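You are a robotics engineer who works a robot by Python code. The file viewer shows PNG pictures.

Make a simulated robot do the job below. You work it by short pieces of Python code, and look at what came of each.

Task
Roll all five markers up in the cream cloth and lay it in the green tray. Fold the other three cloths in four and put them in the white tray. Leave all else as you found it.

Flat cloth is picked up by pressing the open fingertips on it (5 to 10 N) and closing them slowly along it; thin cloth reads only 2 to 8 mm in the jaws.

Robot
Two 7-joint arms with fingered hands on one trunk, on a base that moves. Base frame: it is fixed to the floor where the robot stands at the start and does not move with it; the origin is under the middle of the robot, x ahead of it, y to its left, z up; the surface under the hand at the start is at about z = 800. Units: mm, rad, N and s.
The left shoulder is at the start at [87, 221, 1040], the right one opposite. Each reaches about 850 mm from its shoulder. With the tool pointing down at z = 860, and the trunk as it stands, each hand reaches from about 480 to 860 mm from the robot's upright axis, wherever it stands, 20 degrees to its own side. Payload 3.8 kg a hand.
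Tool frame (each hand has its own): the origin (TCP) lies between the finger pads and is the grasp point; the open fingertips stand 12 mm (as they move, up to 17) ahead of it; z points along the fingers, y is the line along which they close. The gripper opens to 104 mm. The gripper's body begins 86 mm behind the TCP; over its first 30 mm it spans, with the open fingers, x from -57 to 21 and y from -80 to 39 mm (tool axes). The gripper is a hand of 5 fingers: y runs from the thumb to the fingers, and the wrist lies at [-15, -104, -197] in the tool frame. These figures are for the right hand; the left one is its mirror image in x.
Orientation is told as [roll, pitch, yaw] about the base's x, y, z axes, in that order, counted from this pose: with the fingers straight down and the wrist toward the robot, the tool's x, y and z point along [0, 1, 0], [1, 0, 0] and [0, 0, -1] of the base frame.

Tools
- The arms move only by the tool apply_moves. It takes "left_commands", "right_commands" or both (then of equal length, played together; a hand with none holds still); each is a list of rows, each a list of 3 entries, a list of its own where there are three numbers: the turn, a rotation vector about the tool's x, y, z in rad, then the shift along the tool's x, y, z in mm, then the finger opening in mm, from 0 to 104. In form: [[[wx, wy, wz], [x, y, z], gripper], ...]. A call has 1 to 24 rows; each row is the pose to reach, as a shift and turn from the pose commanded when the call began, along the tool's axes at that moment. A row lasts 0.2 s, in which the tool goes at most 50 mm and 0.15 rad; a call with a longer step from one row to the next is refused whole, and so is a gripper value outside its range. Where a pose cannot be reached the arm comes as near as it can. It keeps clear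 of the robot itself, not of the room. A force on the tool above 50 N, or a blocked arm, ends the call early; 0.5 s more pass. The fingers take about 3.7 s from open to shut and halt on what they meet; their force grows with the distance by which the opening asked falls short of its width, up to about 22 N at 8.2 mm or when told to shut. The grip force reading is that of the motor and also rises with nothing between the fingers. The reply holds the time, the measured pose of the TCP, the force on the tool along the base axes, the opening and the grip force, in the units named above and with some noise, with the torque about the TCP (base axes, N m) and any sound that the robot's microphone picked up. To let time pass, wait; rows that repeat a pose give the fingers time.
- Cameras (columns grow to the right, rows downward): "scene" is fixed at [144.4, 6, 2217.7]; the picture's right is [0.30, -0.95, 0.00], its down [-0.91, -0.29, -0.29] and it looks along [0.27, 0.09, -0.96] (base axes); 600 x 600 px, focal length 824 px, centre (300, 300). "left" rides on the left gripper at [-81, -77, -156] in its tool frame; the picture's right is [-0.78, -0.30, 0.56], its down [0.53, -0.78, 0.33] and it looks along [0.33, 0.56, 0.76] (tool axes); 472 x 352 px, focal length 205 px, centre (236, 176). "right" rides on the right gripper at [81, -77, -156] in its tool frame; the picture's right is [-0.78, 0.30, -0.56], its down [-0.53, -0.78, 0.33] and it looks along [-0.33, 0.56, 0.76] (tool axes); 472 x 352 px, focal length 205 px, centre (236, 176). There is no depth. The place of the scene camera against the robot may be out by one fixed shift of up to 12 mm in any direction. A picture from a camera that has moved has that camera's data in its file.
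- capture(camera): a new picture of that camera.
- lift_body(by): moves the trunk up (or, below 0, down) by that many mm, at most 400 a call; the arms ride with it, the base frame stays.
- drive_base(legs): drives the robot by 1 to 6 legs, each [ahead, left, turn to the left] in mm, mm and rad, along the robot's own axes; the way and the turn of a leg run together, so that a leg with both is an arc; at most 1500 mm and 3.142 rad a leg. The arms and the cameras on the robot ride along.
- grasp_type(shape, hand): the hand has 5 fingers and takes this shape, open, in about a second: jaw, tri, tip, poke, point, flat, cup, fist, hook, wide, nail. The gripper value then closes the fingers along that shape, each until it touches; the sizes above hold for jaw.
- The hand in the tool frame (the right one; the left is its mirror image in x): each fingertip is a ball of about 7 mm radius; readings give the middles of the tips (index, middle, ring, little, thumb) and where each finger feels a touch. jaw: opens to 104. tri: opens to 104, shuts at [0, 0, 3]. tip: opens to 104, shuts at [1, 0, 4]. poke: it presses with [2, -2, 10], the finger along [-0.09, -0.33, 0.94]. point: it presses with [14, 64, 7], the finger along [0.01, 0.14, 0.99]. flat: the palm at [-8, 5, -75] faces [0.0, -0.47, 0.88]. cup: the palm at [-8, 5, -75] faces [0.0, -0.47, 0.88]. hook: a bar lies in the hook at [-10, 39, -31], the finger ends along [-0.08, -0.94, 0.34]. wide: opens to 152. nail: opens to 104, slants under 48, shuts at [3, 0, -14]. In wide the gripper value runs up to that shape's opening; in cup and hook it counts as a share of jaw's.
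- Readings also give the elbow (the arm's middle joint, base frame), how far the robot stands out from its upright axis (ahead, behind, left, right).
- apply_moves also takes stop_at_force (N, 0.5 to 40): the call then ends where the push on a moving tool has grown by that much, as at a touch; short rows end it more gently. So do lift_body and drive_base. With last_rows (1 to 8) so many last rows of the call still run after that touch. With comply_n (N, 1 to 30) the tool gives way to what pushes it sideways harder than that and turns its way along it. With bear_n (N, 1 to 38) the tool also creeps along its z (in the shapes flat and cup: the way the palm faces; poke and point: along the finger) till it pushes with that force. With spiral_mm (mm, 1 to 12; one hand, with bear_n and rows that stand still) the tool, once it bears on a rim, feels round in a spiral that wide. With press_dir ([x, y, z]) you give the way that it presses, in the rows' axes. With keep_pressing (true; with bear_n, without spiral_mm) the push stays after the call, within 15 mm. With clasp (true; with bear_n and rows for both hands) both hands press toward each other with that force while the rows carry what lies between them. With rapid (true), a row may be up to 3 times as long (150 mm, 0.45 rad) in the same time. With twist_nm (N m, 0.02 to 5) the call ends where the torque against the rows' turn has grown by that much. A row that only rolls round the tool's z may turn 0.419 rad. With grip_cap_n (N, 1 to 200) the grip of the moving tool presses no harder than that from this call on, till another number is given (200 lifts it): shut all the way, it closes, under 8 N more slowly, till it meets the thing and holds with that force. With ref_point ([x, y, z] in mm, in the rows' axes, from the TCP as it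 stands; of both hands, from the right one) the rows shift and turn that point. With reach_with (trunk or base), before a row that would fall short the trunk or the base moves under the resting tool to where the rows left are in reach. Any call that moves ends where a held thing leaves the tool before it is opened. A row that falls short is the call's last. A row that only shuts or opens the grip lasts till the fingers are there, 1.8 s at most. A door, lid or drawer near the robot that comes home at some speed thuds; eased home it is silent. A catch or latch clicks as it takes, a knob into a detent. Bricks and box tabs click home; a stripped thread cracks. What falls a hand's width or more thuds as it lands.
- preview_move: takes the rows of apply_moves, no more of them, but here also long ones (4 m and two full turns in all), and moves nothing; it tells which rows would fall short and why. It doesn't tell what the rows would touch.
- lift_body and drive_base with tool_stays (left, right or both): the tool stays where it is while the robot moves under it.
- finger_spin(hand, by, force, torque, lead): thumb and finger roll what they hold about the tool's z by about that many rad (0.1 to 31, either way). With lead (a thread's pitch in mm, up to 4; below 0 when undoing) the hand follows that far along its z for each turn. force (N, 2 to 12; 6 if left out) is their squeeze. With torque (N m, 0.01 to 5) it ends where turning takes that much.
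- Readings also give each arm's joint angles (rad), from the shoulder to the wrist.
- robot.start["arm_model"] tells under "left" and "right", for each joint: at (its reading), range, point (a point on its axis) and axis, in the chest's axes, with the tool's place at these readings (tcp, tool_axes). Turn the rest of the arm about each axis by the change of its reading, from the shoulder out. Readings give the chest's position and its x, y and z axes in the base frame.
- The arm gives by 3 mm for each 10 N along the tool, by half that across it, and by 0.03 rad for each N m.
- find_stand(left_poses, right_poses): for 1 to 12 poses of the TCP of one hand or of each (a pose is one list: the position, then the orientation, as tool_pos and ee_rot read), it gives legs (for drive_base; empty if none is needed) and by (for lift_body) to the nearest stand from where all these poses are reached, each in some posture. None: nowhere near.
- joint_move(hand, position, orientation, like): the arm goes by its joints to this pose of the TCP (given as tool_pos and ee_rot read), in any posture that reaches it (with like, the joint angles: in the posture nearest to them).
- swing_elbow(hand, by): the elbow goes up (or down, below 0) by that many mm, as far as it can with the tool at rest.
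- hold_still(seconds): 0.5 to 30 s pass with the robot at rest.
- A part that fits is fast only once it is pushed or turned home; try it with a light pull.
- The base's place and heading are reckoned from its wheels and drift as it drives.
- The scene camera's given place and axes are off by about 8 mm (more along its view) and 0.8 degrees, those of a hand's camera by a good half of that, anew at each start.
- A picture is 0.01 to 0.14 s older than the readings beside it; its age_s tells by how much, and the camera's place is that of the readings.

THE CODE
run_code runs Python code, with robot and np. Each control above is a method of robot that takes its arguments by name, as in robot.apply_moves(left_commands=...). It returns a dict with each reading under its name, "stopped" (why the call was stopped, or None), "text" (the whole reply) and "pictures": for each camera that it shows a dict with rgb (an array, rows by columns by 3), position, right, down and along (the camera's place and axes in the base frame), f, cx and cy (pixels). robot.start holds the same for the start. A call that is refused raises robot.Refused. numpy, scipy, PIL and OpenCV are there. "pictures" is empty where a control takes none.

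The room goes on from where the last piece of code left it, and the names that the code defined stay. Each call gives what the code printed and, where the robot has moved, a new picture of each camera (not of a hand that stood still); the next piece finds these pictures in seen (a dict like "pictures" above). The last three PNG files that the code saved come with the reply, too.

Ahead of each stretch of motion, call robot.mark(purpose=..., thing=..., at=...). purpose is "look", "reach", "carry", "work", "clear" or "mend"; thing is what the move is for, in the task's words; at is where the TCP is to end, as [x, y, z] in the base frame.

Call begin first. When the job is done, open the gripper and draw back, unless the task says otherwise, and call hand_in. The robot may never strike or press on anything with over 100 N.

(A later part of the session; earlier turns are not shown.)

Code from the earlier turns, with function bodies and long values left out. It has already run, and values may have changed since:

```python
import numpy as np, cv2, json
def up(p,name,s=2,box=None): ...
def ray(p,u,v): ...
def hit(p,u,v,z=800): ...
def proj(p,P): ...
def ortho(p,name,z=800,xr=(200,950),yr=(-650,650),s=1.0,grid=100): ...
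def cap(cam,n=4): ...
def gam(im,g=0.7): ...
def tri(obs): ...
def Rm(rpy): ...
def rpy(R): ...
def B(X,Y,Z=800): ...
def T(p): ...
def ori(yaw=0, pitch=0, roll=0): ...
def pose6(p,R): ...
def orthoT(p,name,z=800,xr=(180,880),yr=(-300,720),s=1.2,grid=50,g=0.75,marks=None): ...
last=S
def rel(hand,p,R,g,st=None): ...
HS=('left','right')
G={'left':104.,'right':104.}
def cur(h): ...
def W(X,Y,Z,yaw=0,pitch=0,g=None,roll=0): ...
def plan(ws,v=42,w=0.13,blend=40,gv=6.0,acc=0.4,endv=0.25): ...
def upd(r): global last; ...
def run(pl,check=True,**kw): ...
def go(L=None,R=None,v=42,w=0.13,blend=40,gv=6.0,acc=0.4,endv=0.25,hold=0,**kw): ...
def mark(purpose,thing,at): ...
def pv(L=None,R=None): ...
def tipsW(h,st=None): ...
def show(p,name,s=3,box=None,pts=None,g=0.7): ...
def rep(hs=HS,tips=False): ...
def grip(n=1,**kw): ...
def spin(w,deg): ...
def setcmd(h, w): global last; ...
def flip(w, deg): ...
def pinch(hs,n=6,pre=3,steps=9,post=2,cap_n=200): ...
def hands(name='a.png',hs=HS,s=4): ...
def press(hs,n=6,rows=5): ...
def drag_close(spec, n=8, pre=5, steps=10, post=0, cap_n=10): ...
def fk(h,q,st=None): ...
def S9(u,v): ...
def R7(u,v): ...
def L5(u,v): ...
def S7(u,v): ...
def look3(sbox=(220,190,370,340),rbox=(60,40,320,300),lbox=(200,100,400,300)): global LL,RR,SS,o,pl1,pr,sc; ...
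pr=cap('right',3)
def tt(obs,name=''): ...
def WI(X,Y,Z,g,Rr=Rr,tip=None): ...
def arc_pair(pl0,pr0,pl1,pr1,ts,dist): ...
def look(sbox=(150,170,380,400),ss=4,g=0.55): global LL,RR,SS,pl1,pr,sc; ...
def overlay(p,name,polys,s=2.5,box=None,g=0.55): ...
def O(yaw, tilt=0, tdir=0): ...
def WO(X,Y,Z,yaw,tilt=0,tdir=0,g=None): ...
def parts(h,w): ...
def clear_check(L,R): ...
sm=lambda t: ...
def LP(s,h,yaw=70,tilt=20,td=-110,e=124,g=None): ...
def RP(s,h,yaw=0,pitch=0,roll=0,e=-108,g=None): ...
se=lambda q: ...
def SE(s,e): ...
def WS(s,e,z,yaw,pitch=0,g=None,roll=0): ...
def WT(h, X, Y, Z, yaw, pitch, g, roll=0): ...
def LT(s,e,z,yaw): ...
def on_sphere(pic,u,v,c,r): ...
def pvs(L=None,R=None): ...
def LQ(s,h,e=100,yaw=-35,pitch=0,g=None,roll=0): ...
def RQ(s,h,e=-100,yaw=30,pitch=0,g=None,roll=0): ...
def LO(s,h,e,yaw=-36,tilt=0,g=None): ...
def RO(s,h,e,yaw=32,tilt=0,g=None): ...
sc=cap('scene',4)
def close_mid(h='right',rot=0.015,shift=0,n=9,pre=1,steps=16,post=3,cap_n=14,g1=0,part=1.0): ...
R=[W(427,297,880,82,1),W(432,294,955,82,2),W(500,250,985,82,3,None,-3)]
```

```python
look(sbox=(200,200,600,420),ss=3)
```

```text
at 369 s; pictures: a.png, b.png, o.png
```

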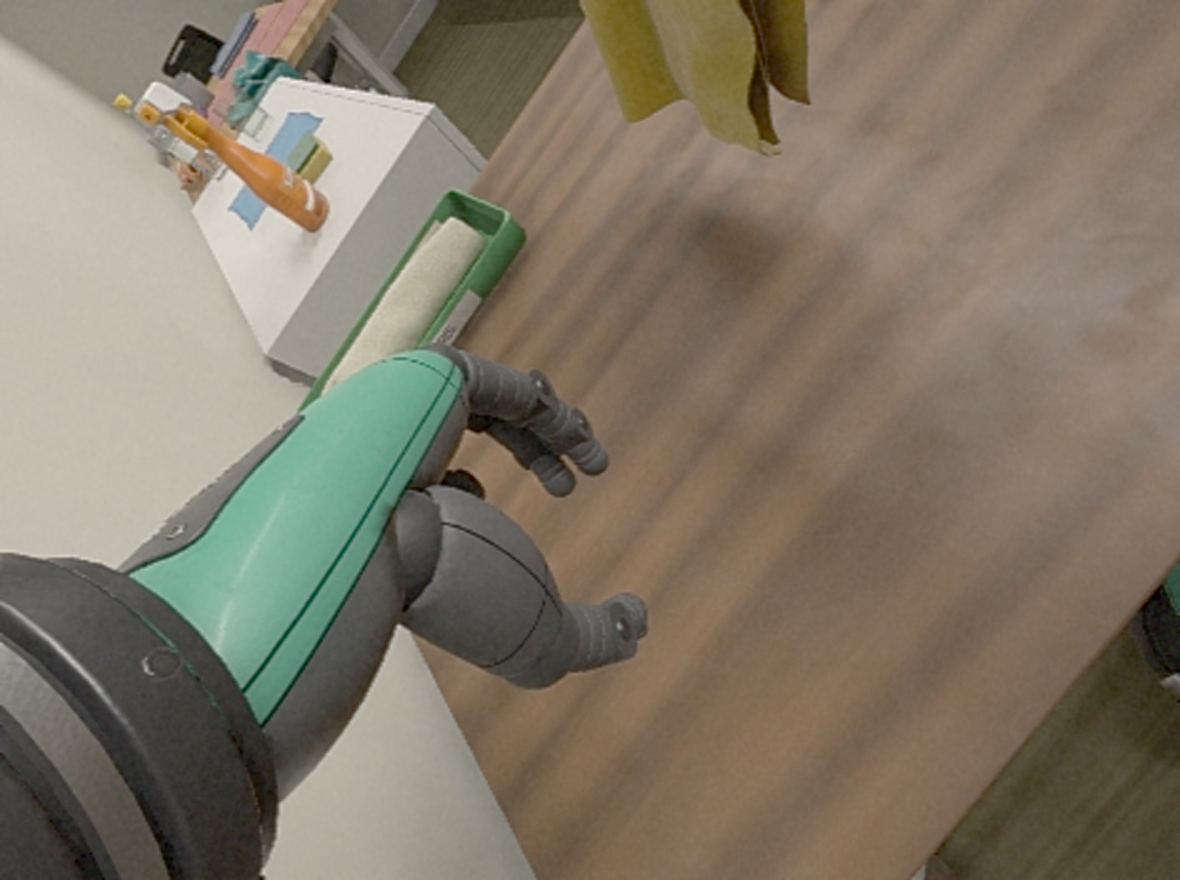

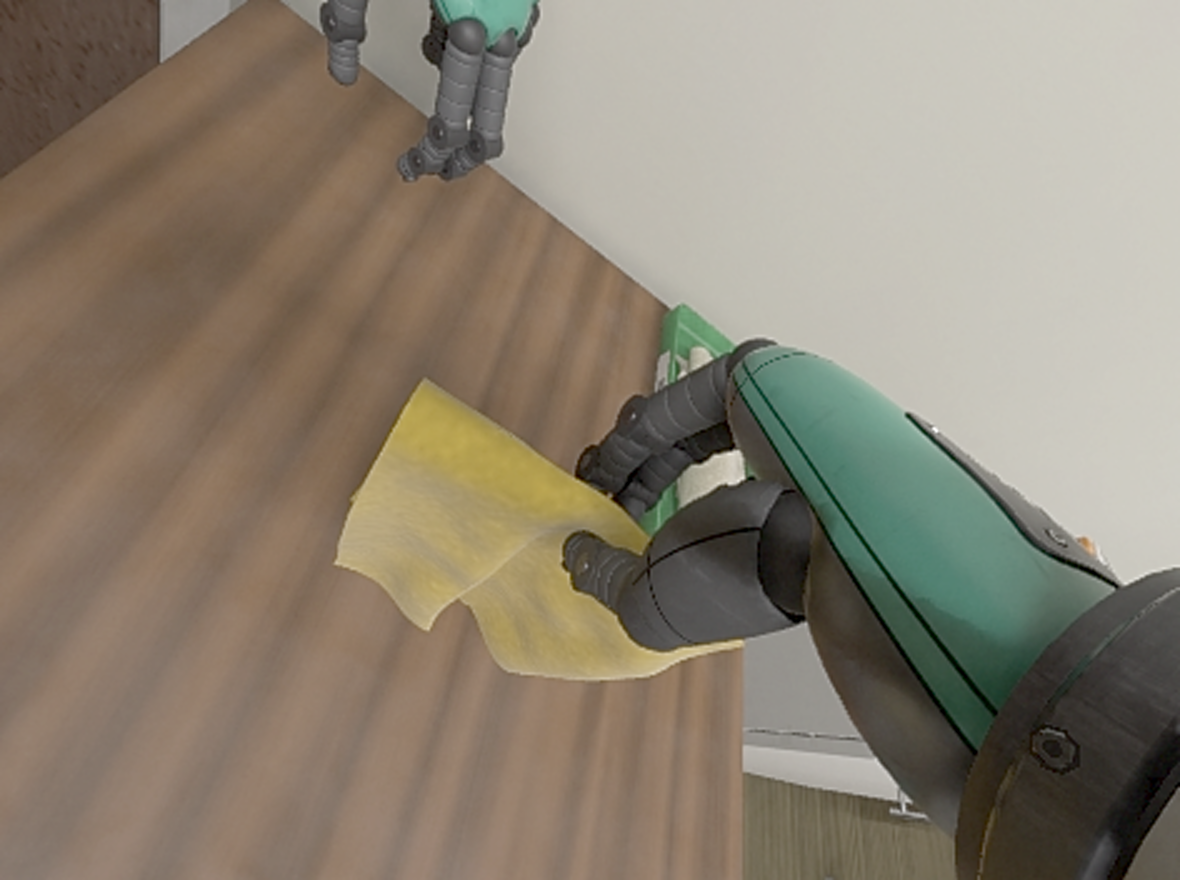

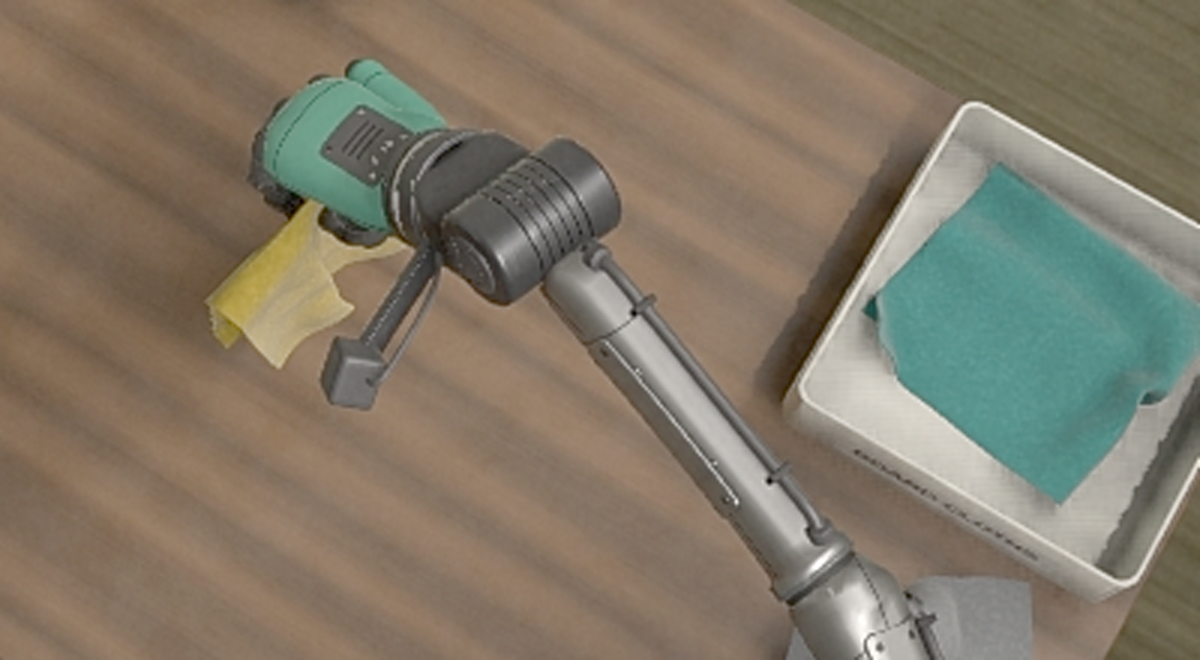

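```python
R=[W(630,185,965,82,3,None,-6),W(691,92,938,84,4,None,-11),W(692,0,930,84,6,None,-14),W(692,-75,913,84,9,None,-15),W(692,-136,882,84,11,None,-15),W(692,-168,846,84,12,None,-15)]
print(pvs(R=R))
mark('carry','yellow cloth',R[-1][0])
go(R=R,v=22,w=0.1,blend=35)
rep(('right',),True)
look(sbox=(400,200,600,420),ss=4)
```

```text
every row is in reach
right T [ 691.6 -167.8  845.9] roll,pitch,yaw [-15.2  11.6  84.3] w 7.8 gf 13.8 F [ 0.3 -0.   1.1] elb [ 335.1 -269.8 1134. ]
  tips [[8.3, 10.0, 3.4], [-7.8, 10.0, 2.7], [-24.7, -5.0, -64.9], [-36.3, -4.9, -70.3], [1.2, -5.6, 0.9]] []
at 376 s; pictures: scene, right, a.png, b.png, o.png
```

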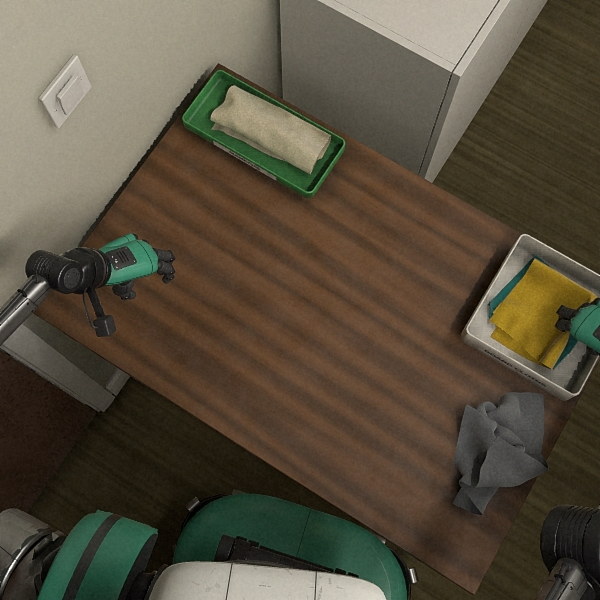

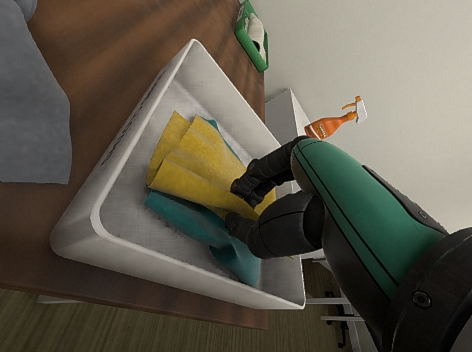

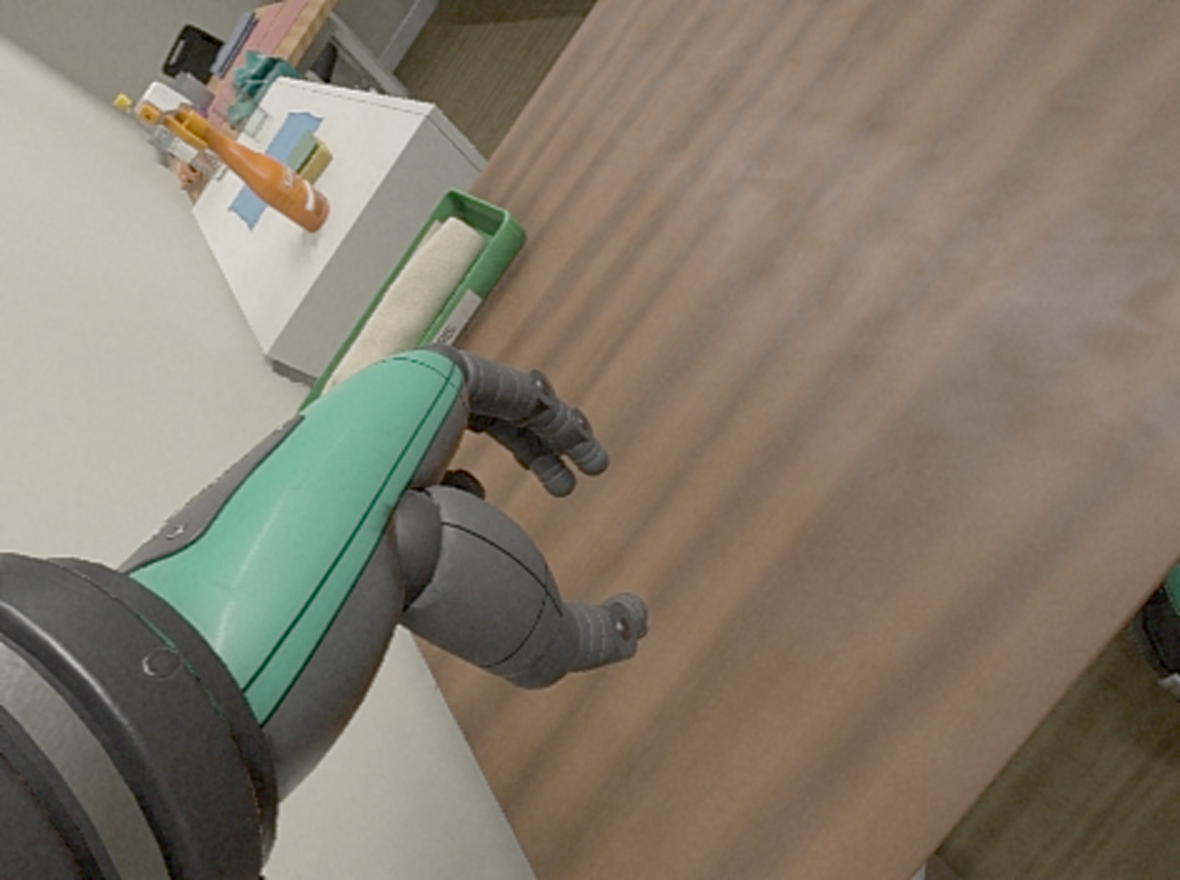

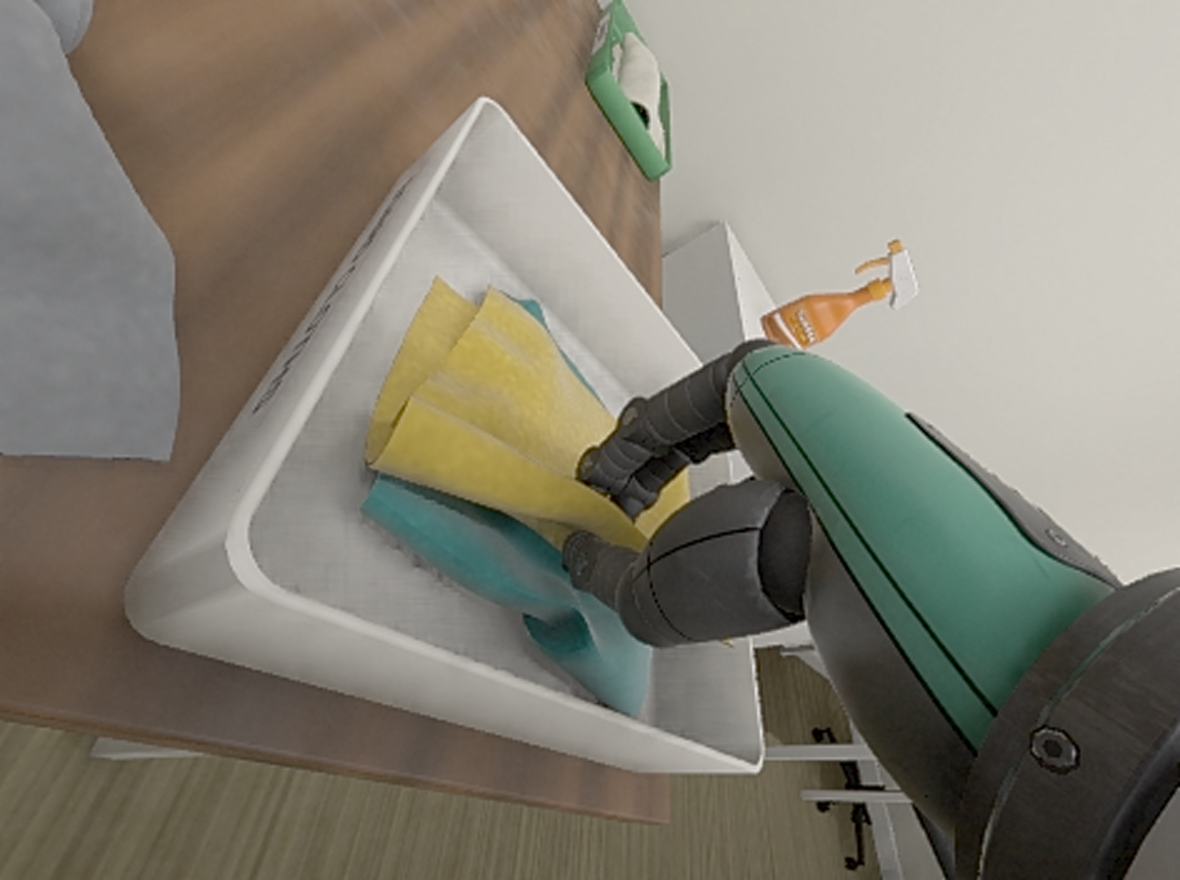

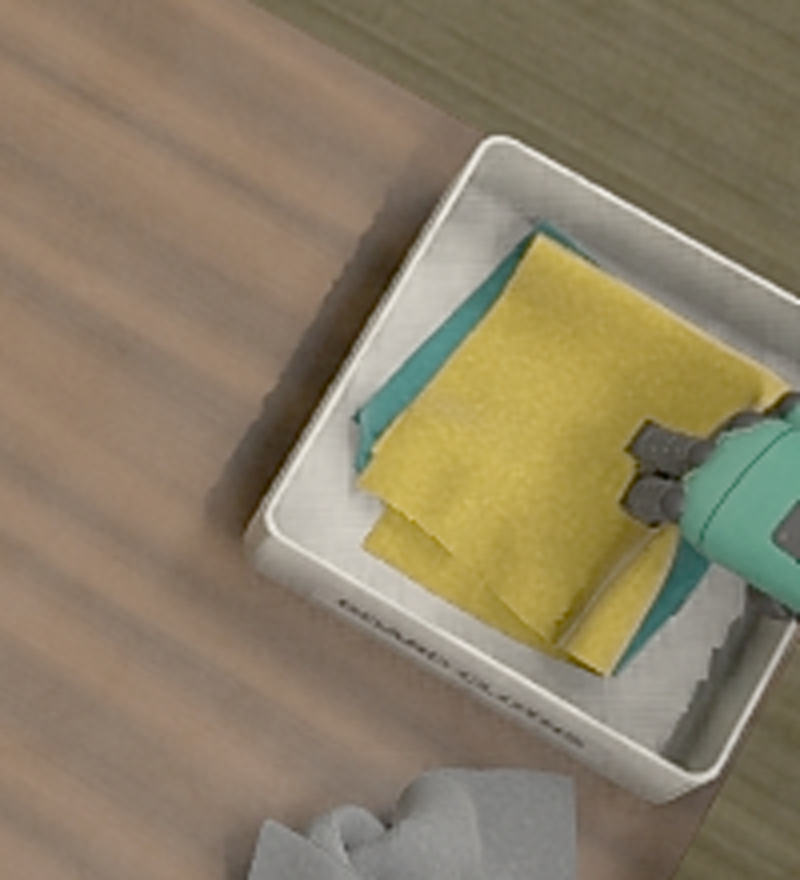

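```python
R=[W(692,-166,843,84,12,22,-15),W(692,-173,856,84,10,24,-15),W(692,-188,878,84,6,26,-15),W(680,-182,915,82,4,34,-14)]
print(pvs(R=R))
mark('clear','yellow cloth',R[-1][0])
go(R=R,v=16,w=0.1,blend=8,gv=5.5,stop_at_force=8)
rep(('right',),True)
look(sbox=(400,200,600,420),ss=4)
```

```text
every row is in reach
right T [ 681.  -181.7  915.7] roll,pitch,yaw [-14.    4.2  82. ] w 33.3 gf 0.0 F [0.4 0.  0.7] elb [ 309.8 -347.7 1147. ]
  tips [[7.9, 24.4, 4.0], [-9.1, 24.1, 4.0], [-25.7, -6.9, -54.9], [-35.4, -9.4, -61.5], [0.6, -25.0, 2.3]] []
at 381 s; pictures: scene, right, a.png, b.png, o.png
```

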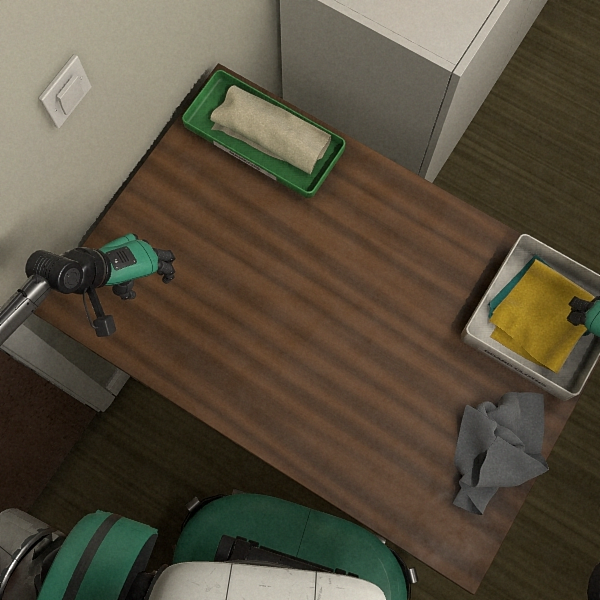

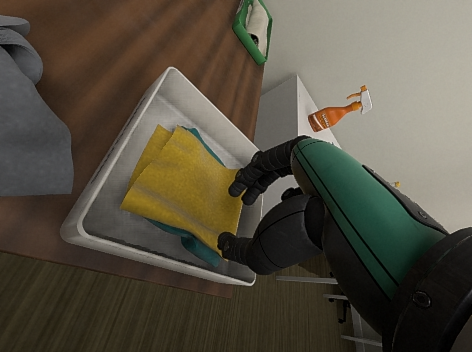

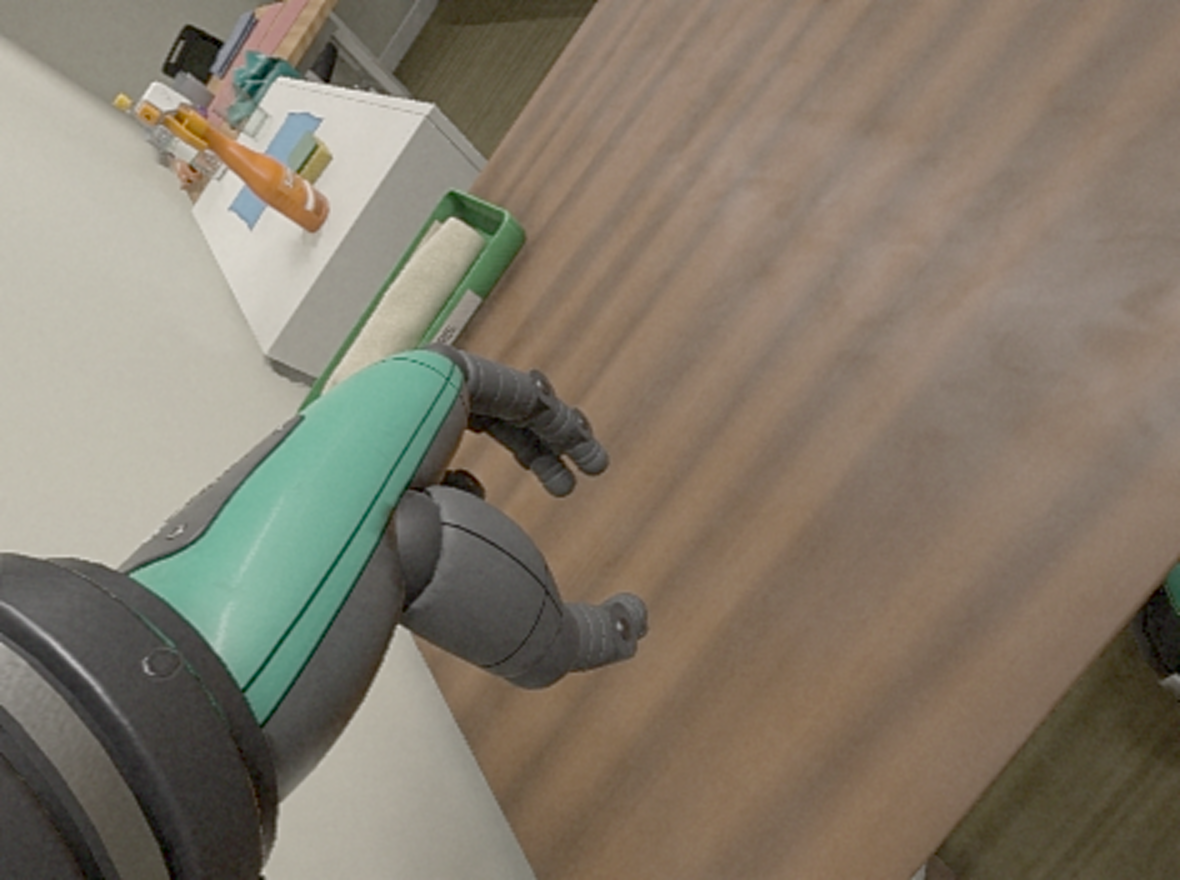

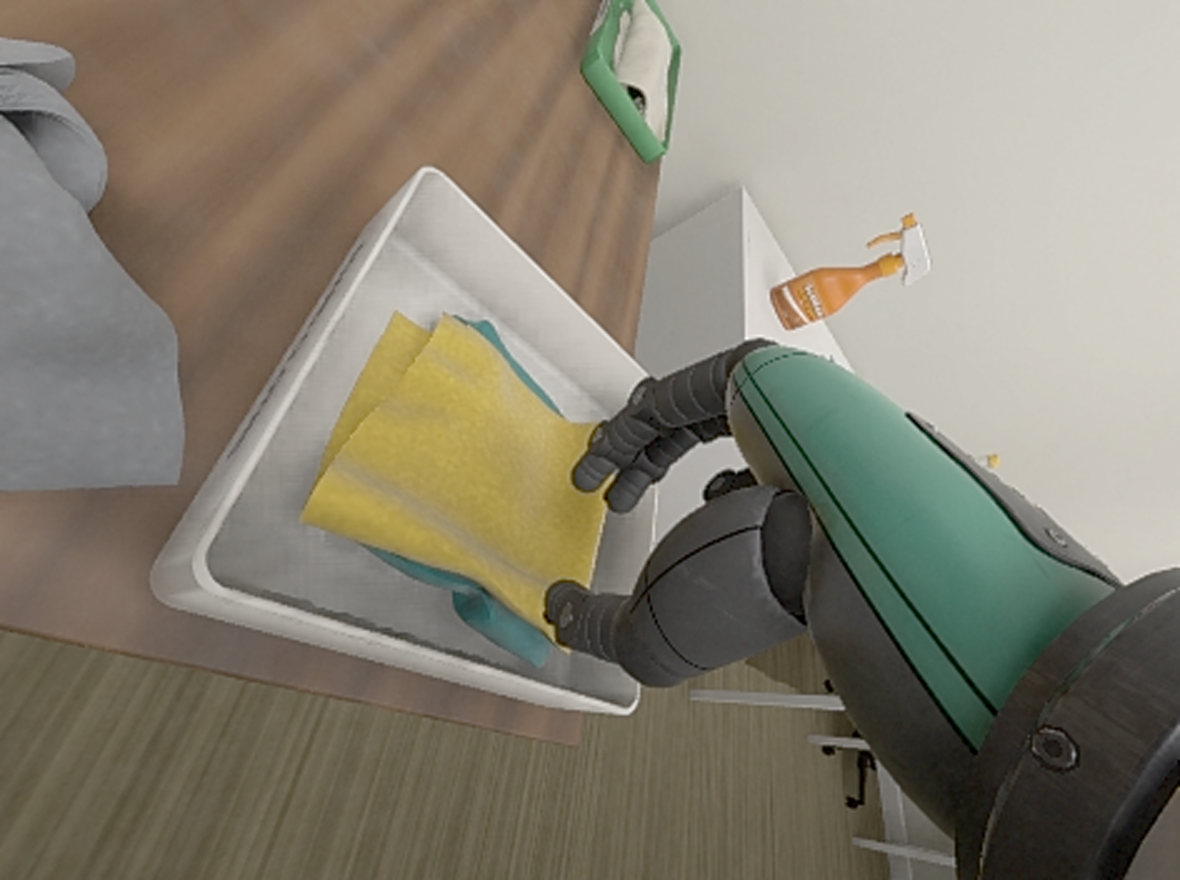

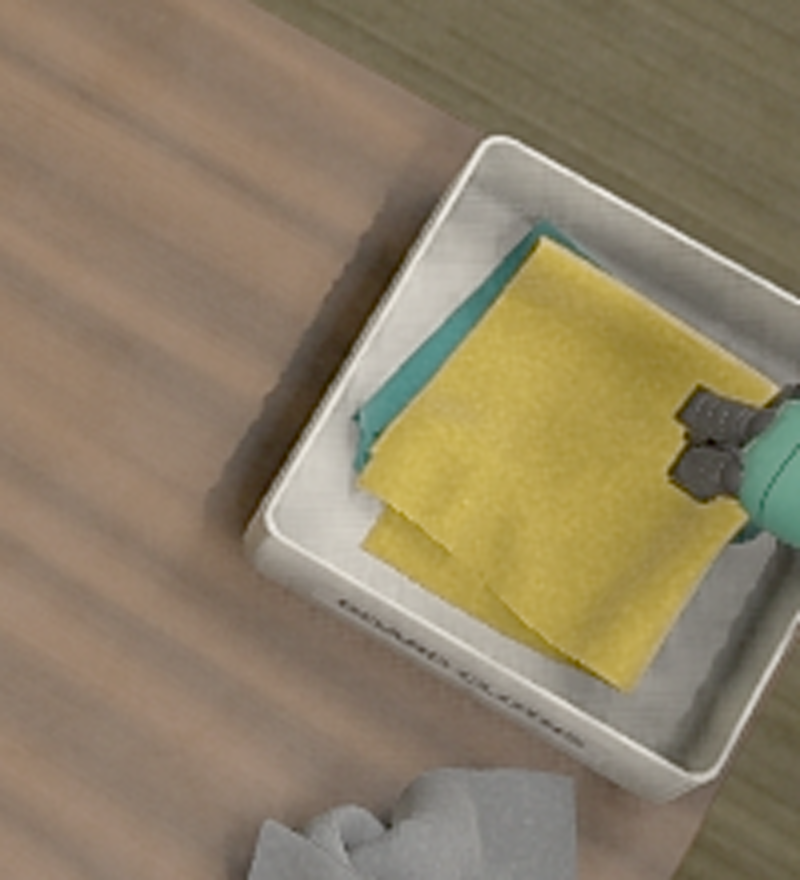

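```python
R=[W(600,-180,922,78,4,44,-6),W(535,-178,905,70,4,50,0)]
print(pvs(R=R))
mark('reach','gray cloth',R[-1][0])
go(R=R,v=35,w=0.12,blend=30)
rep(('right',),True)
look(sbox=(430,360,600,540),ss=6)
```

```text
every row is in reach
right T [ 533.9 -177.6  905.5] roll,pitch,yaw [ 0.1  4.2 69.8] w 49.5 gf 0.2 F [0.1 0.  0.7] elb [ 227.  -446.5 1176. ]
  tips [[9.4, 32.5, 4.0], [-7.9, 31.7, 3.5], [-25.7, -6.9, -54.9], [-35.4, -9.4, -61.5], [-0.8, -33.3, 2.7]] []
at 382 s; pictures: scene, right, a.png, b.png, o.png
```

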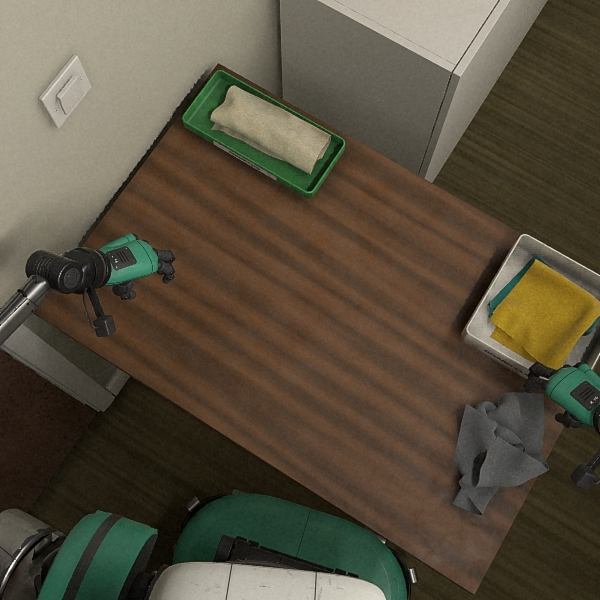

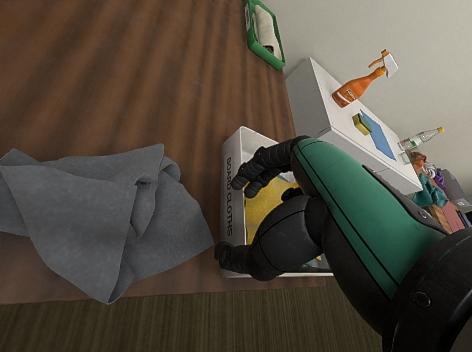

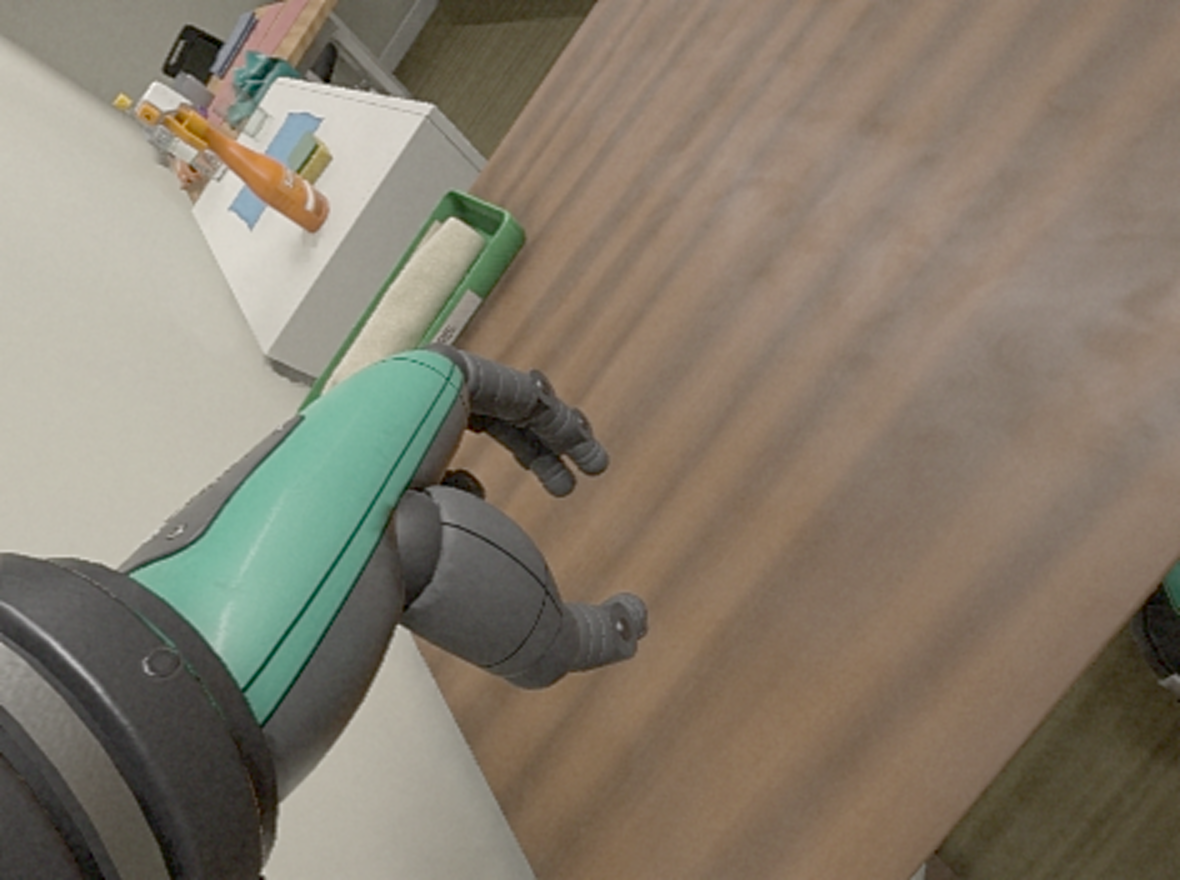

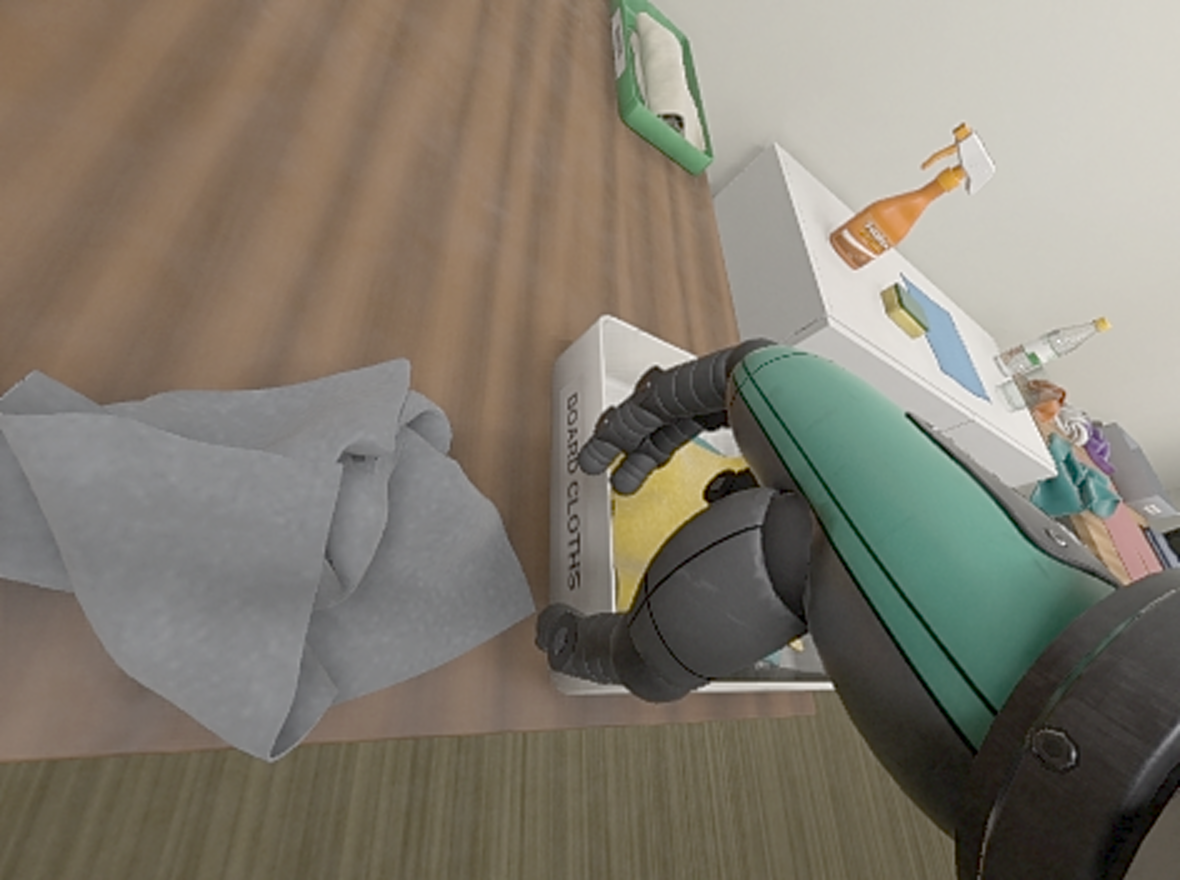

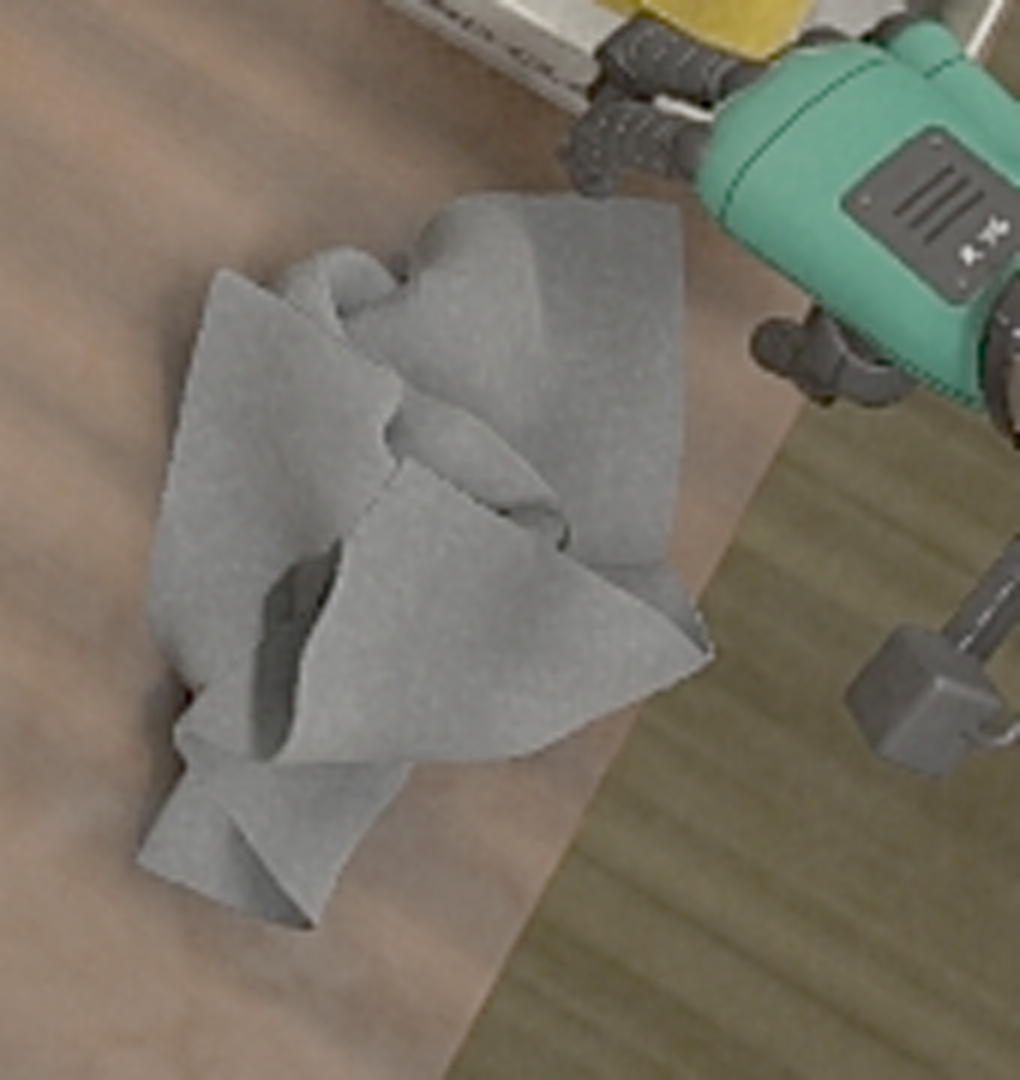

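```python
tt([SS(680,205),RR(534,613)],'G1'); tt([SS(222,267),RR(409,359)],'G4'); tt([SS(402,457),RR(337,460)],'G2'); tt([SS(712,655),RR(271,761)],'right loop')
tt([SS(272,762),RR(0,416)],'near loop'); tt([SS(400,382),RR(392,448)],'G4 edge hump'); tt([SS(150,610),RR(160,393)],'G4 side fold')
show(pr,'b.png',5,(0,120,240,320),None,g=0.6)
gp=pr; gs=sc
```

```text
G1 [ 583.3 -184.5  779.2] [array([-0.4,  0.2]), array([0.4, 0.3])]
G4 [480.3 -75.2 833.1] [array([-0.8,  1.5]), array([2.3, 0.4])]
G2 [ 456.6 -142.1  846. ] [array([-0.7,  1.9]), array([ 3.6, -0.1])]
right loop [ 458.5 -244.5  827.7] [array([0.3, 2.3]), array([ 4.6, -3.3])]
near loop [ 365.3 -151.6  852.4] [array([0.4, 1.9]), array([ 5.5, -1.6])]
G4 edge hump [ 475.9 -131.5  845. ] [array([-0.6,  1.2]), array([2.1, 0.2])]
G4 side fold [ 390.5 -109.2  804.1] [array([-0. ,  2.5]), array([ 4.9, -0.8])]
at 382 s; pictures: b.png
```

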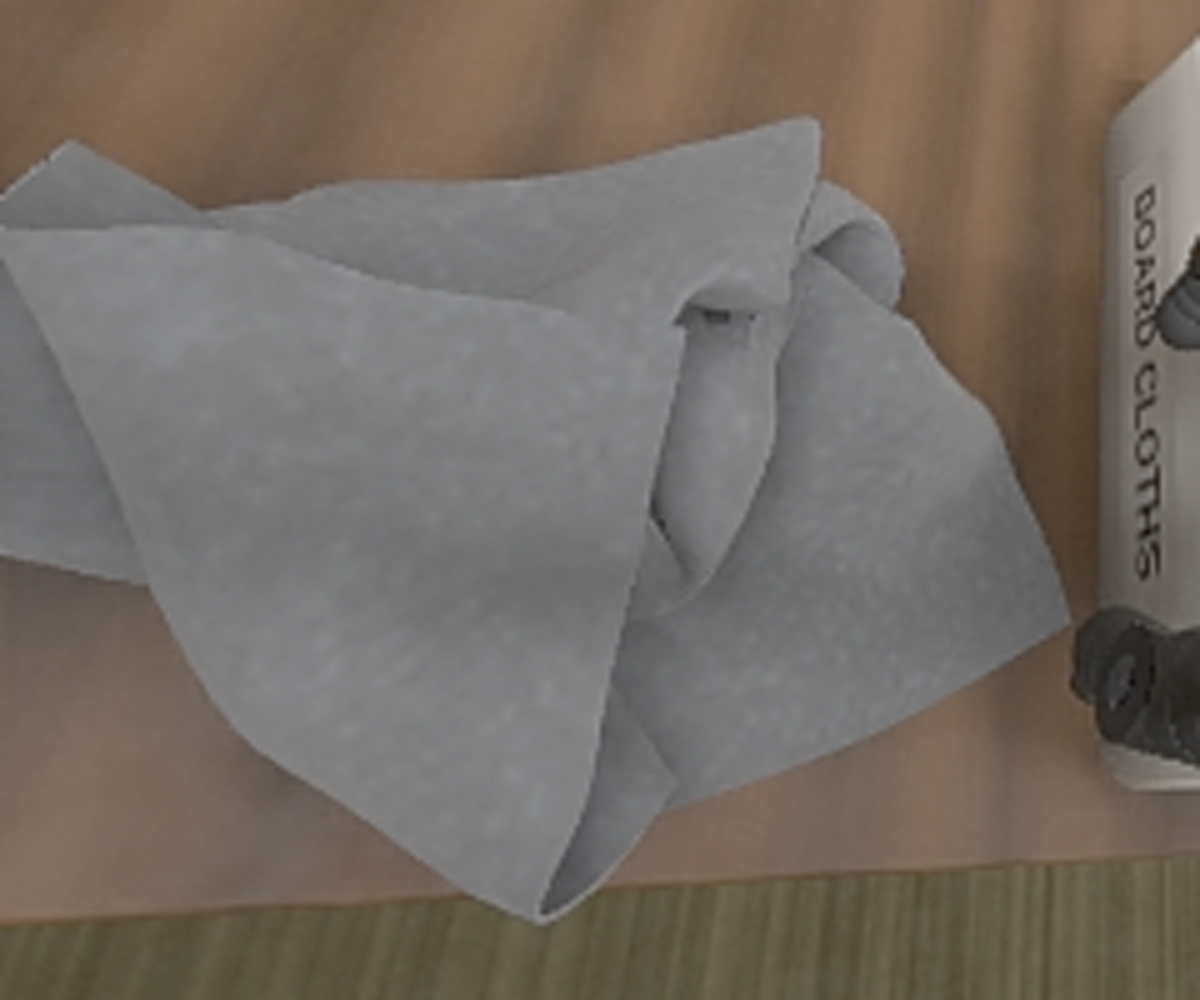

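```python
for yaw,pit in ((90,-45),(80,-45),(75,-40),(60,-45)):
    print('R',yaw,pit,pvs(R=[W(480,-140,900,yaw-5,-20),W(432,-125,880,yaw,pit),W(432,-150,846,yaw,pit),W(432,-175,846,yaw,pit)]))
for yaw,pit in ((-90,48),(-80,48),(-70,48),(-60,45),(-100,45)):
    print('L',yaw,pit,pvs(L=[W(380,300,920,-55,20),W(420,80,880,yaw,pit),W(460,-60,832,yaw,pit),W(460,-104,834,yaw,pit)]))
```

```text
R 90 -45 every row is in reach
R 80 -45 every row is in reach
R 75 -40 every row is in reach
R 60 -45 every row is in reach
L -90 48 left hand would fall short: row 3, 4 (row 3: the arm is stretched; short by 20.0 mm and 0.0 rad; the last pose is in reach with the trunk moved by -100.0 mm)
L -80 48 every row is in reach
L -70 48 every row is in reach
L -60 45 every row is in reach
L -100 45 left hand would fall short: row 3, 4 (row 3: the arm is stretched; short by 77.0 mm and 0.0 rad; the last pose is in reach with the trunk moved by -150.0 mm)
at 382 s; pictures: scene
```

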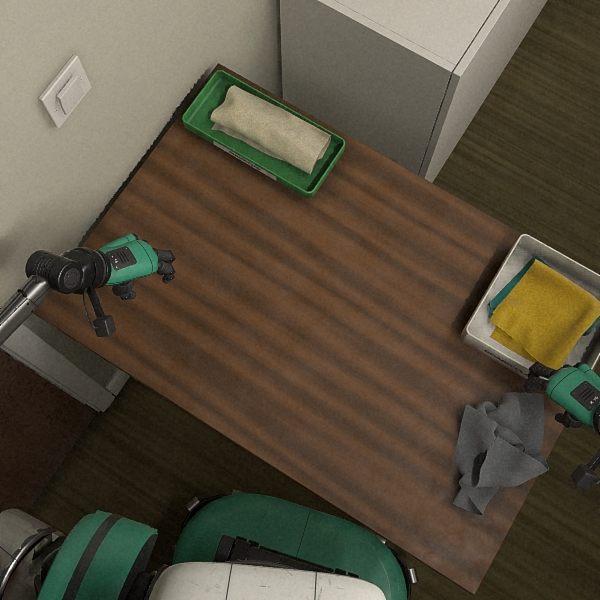

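```python
R=[W(480,-145,915,80,-20,44),W(432,-122,897,88,-45,38)]
L=[W(385,300,905,-55,22,40),W(418,95,860,-76,44,32)]
clear_check(L,R); print(pvs(L,R))
mark('reach','gray cloth',R[-1][0])
go(L=L,R=R,v=35,w=0.12,blend=40)
rep(HS,True)
look(sbox=(400,340,600,540),ss=5)
```

```text
span 455 cam-cam 536 Lcam-Rhand 567 Rcam-Lhand 486 wrists 659
span 221 cam-cam 334 Lcam-Rhand 363 Rcam-Lhand 265 wrists 409
every row is in reach
left T [418.4  94.5 859.5] roll,pitch,yaw [  0.1  43.9 -76.3] w 32.4 gf 0.1 F [-0.2  0.  -0.2] elb [  83.2  380.8 1044. ]
  tips [[-9.4, 24.2, 4.3], [8.9, 23.8, 3.3], [25.0, -6.4, -56.3], [36.3, -8.0, -62.5], [0.2, -24.4, 3.0]] []
right T [ 433.  -122.6  897.1] roll,pitch,yaw [  0.1 -45.   88.3] w 38.7 gf 0.0 F [ 1.5  0.8 -1.6] elb [ 306.9 -352.4 1147. ]
  tips [[7.8, 26.4, 4.2], [-8.9, 26.2, 5.4], [-25.6, -7.5, -55.1], [-35.9, -8.1, -61.7], [0.3, -27.1, 3.5]] []
at 386 s; pictures: scene, right, left, a.png, b.png, o.png
```

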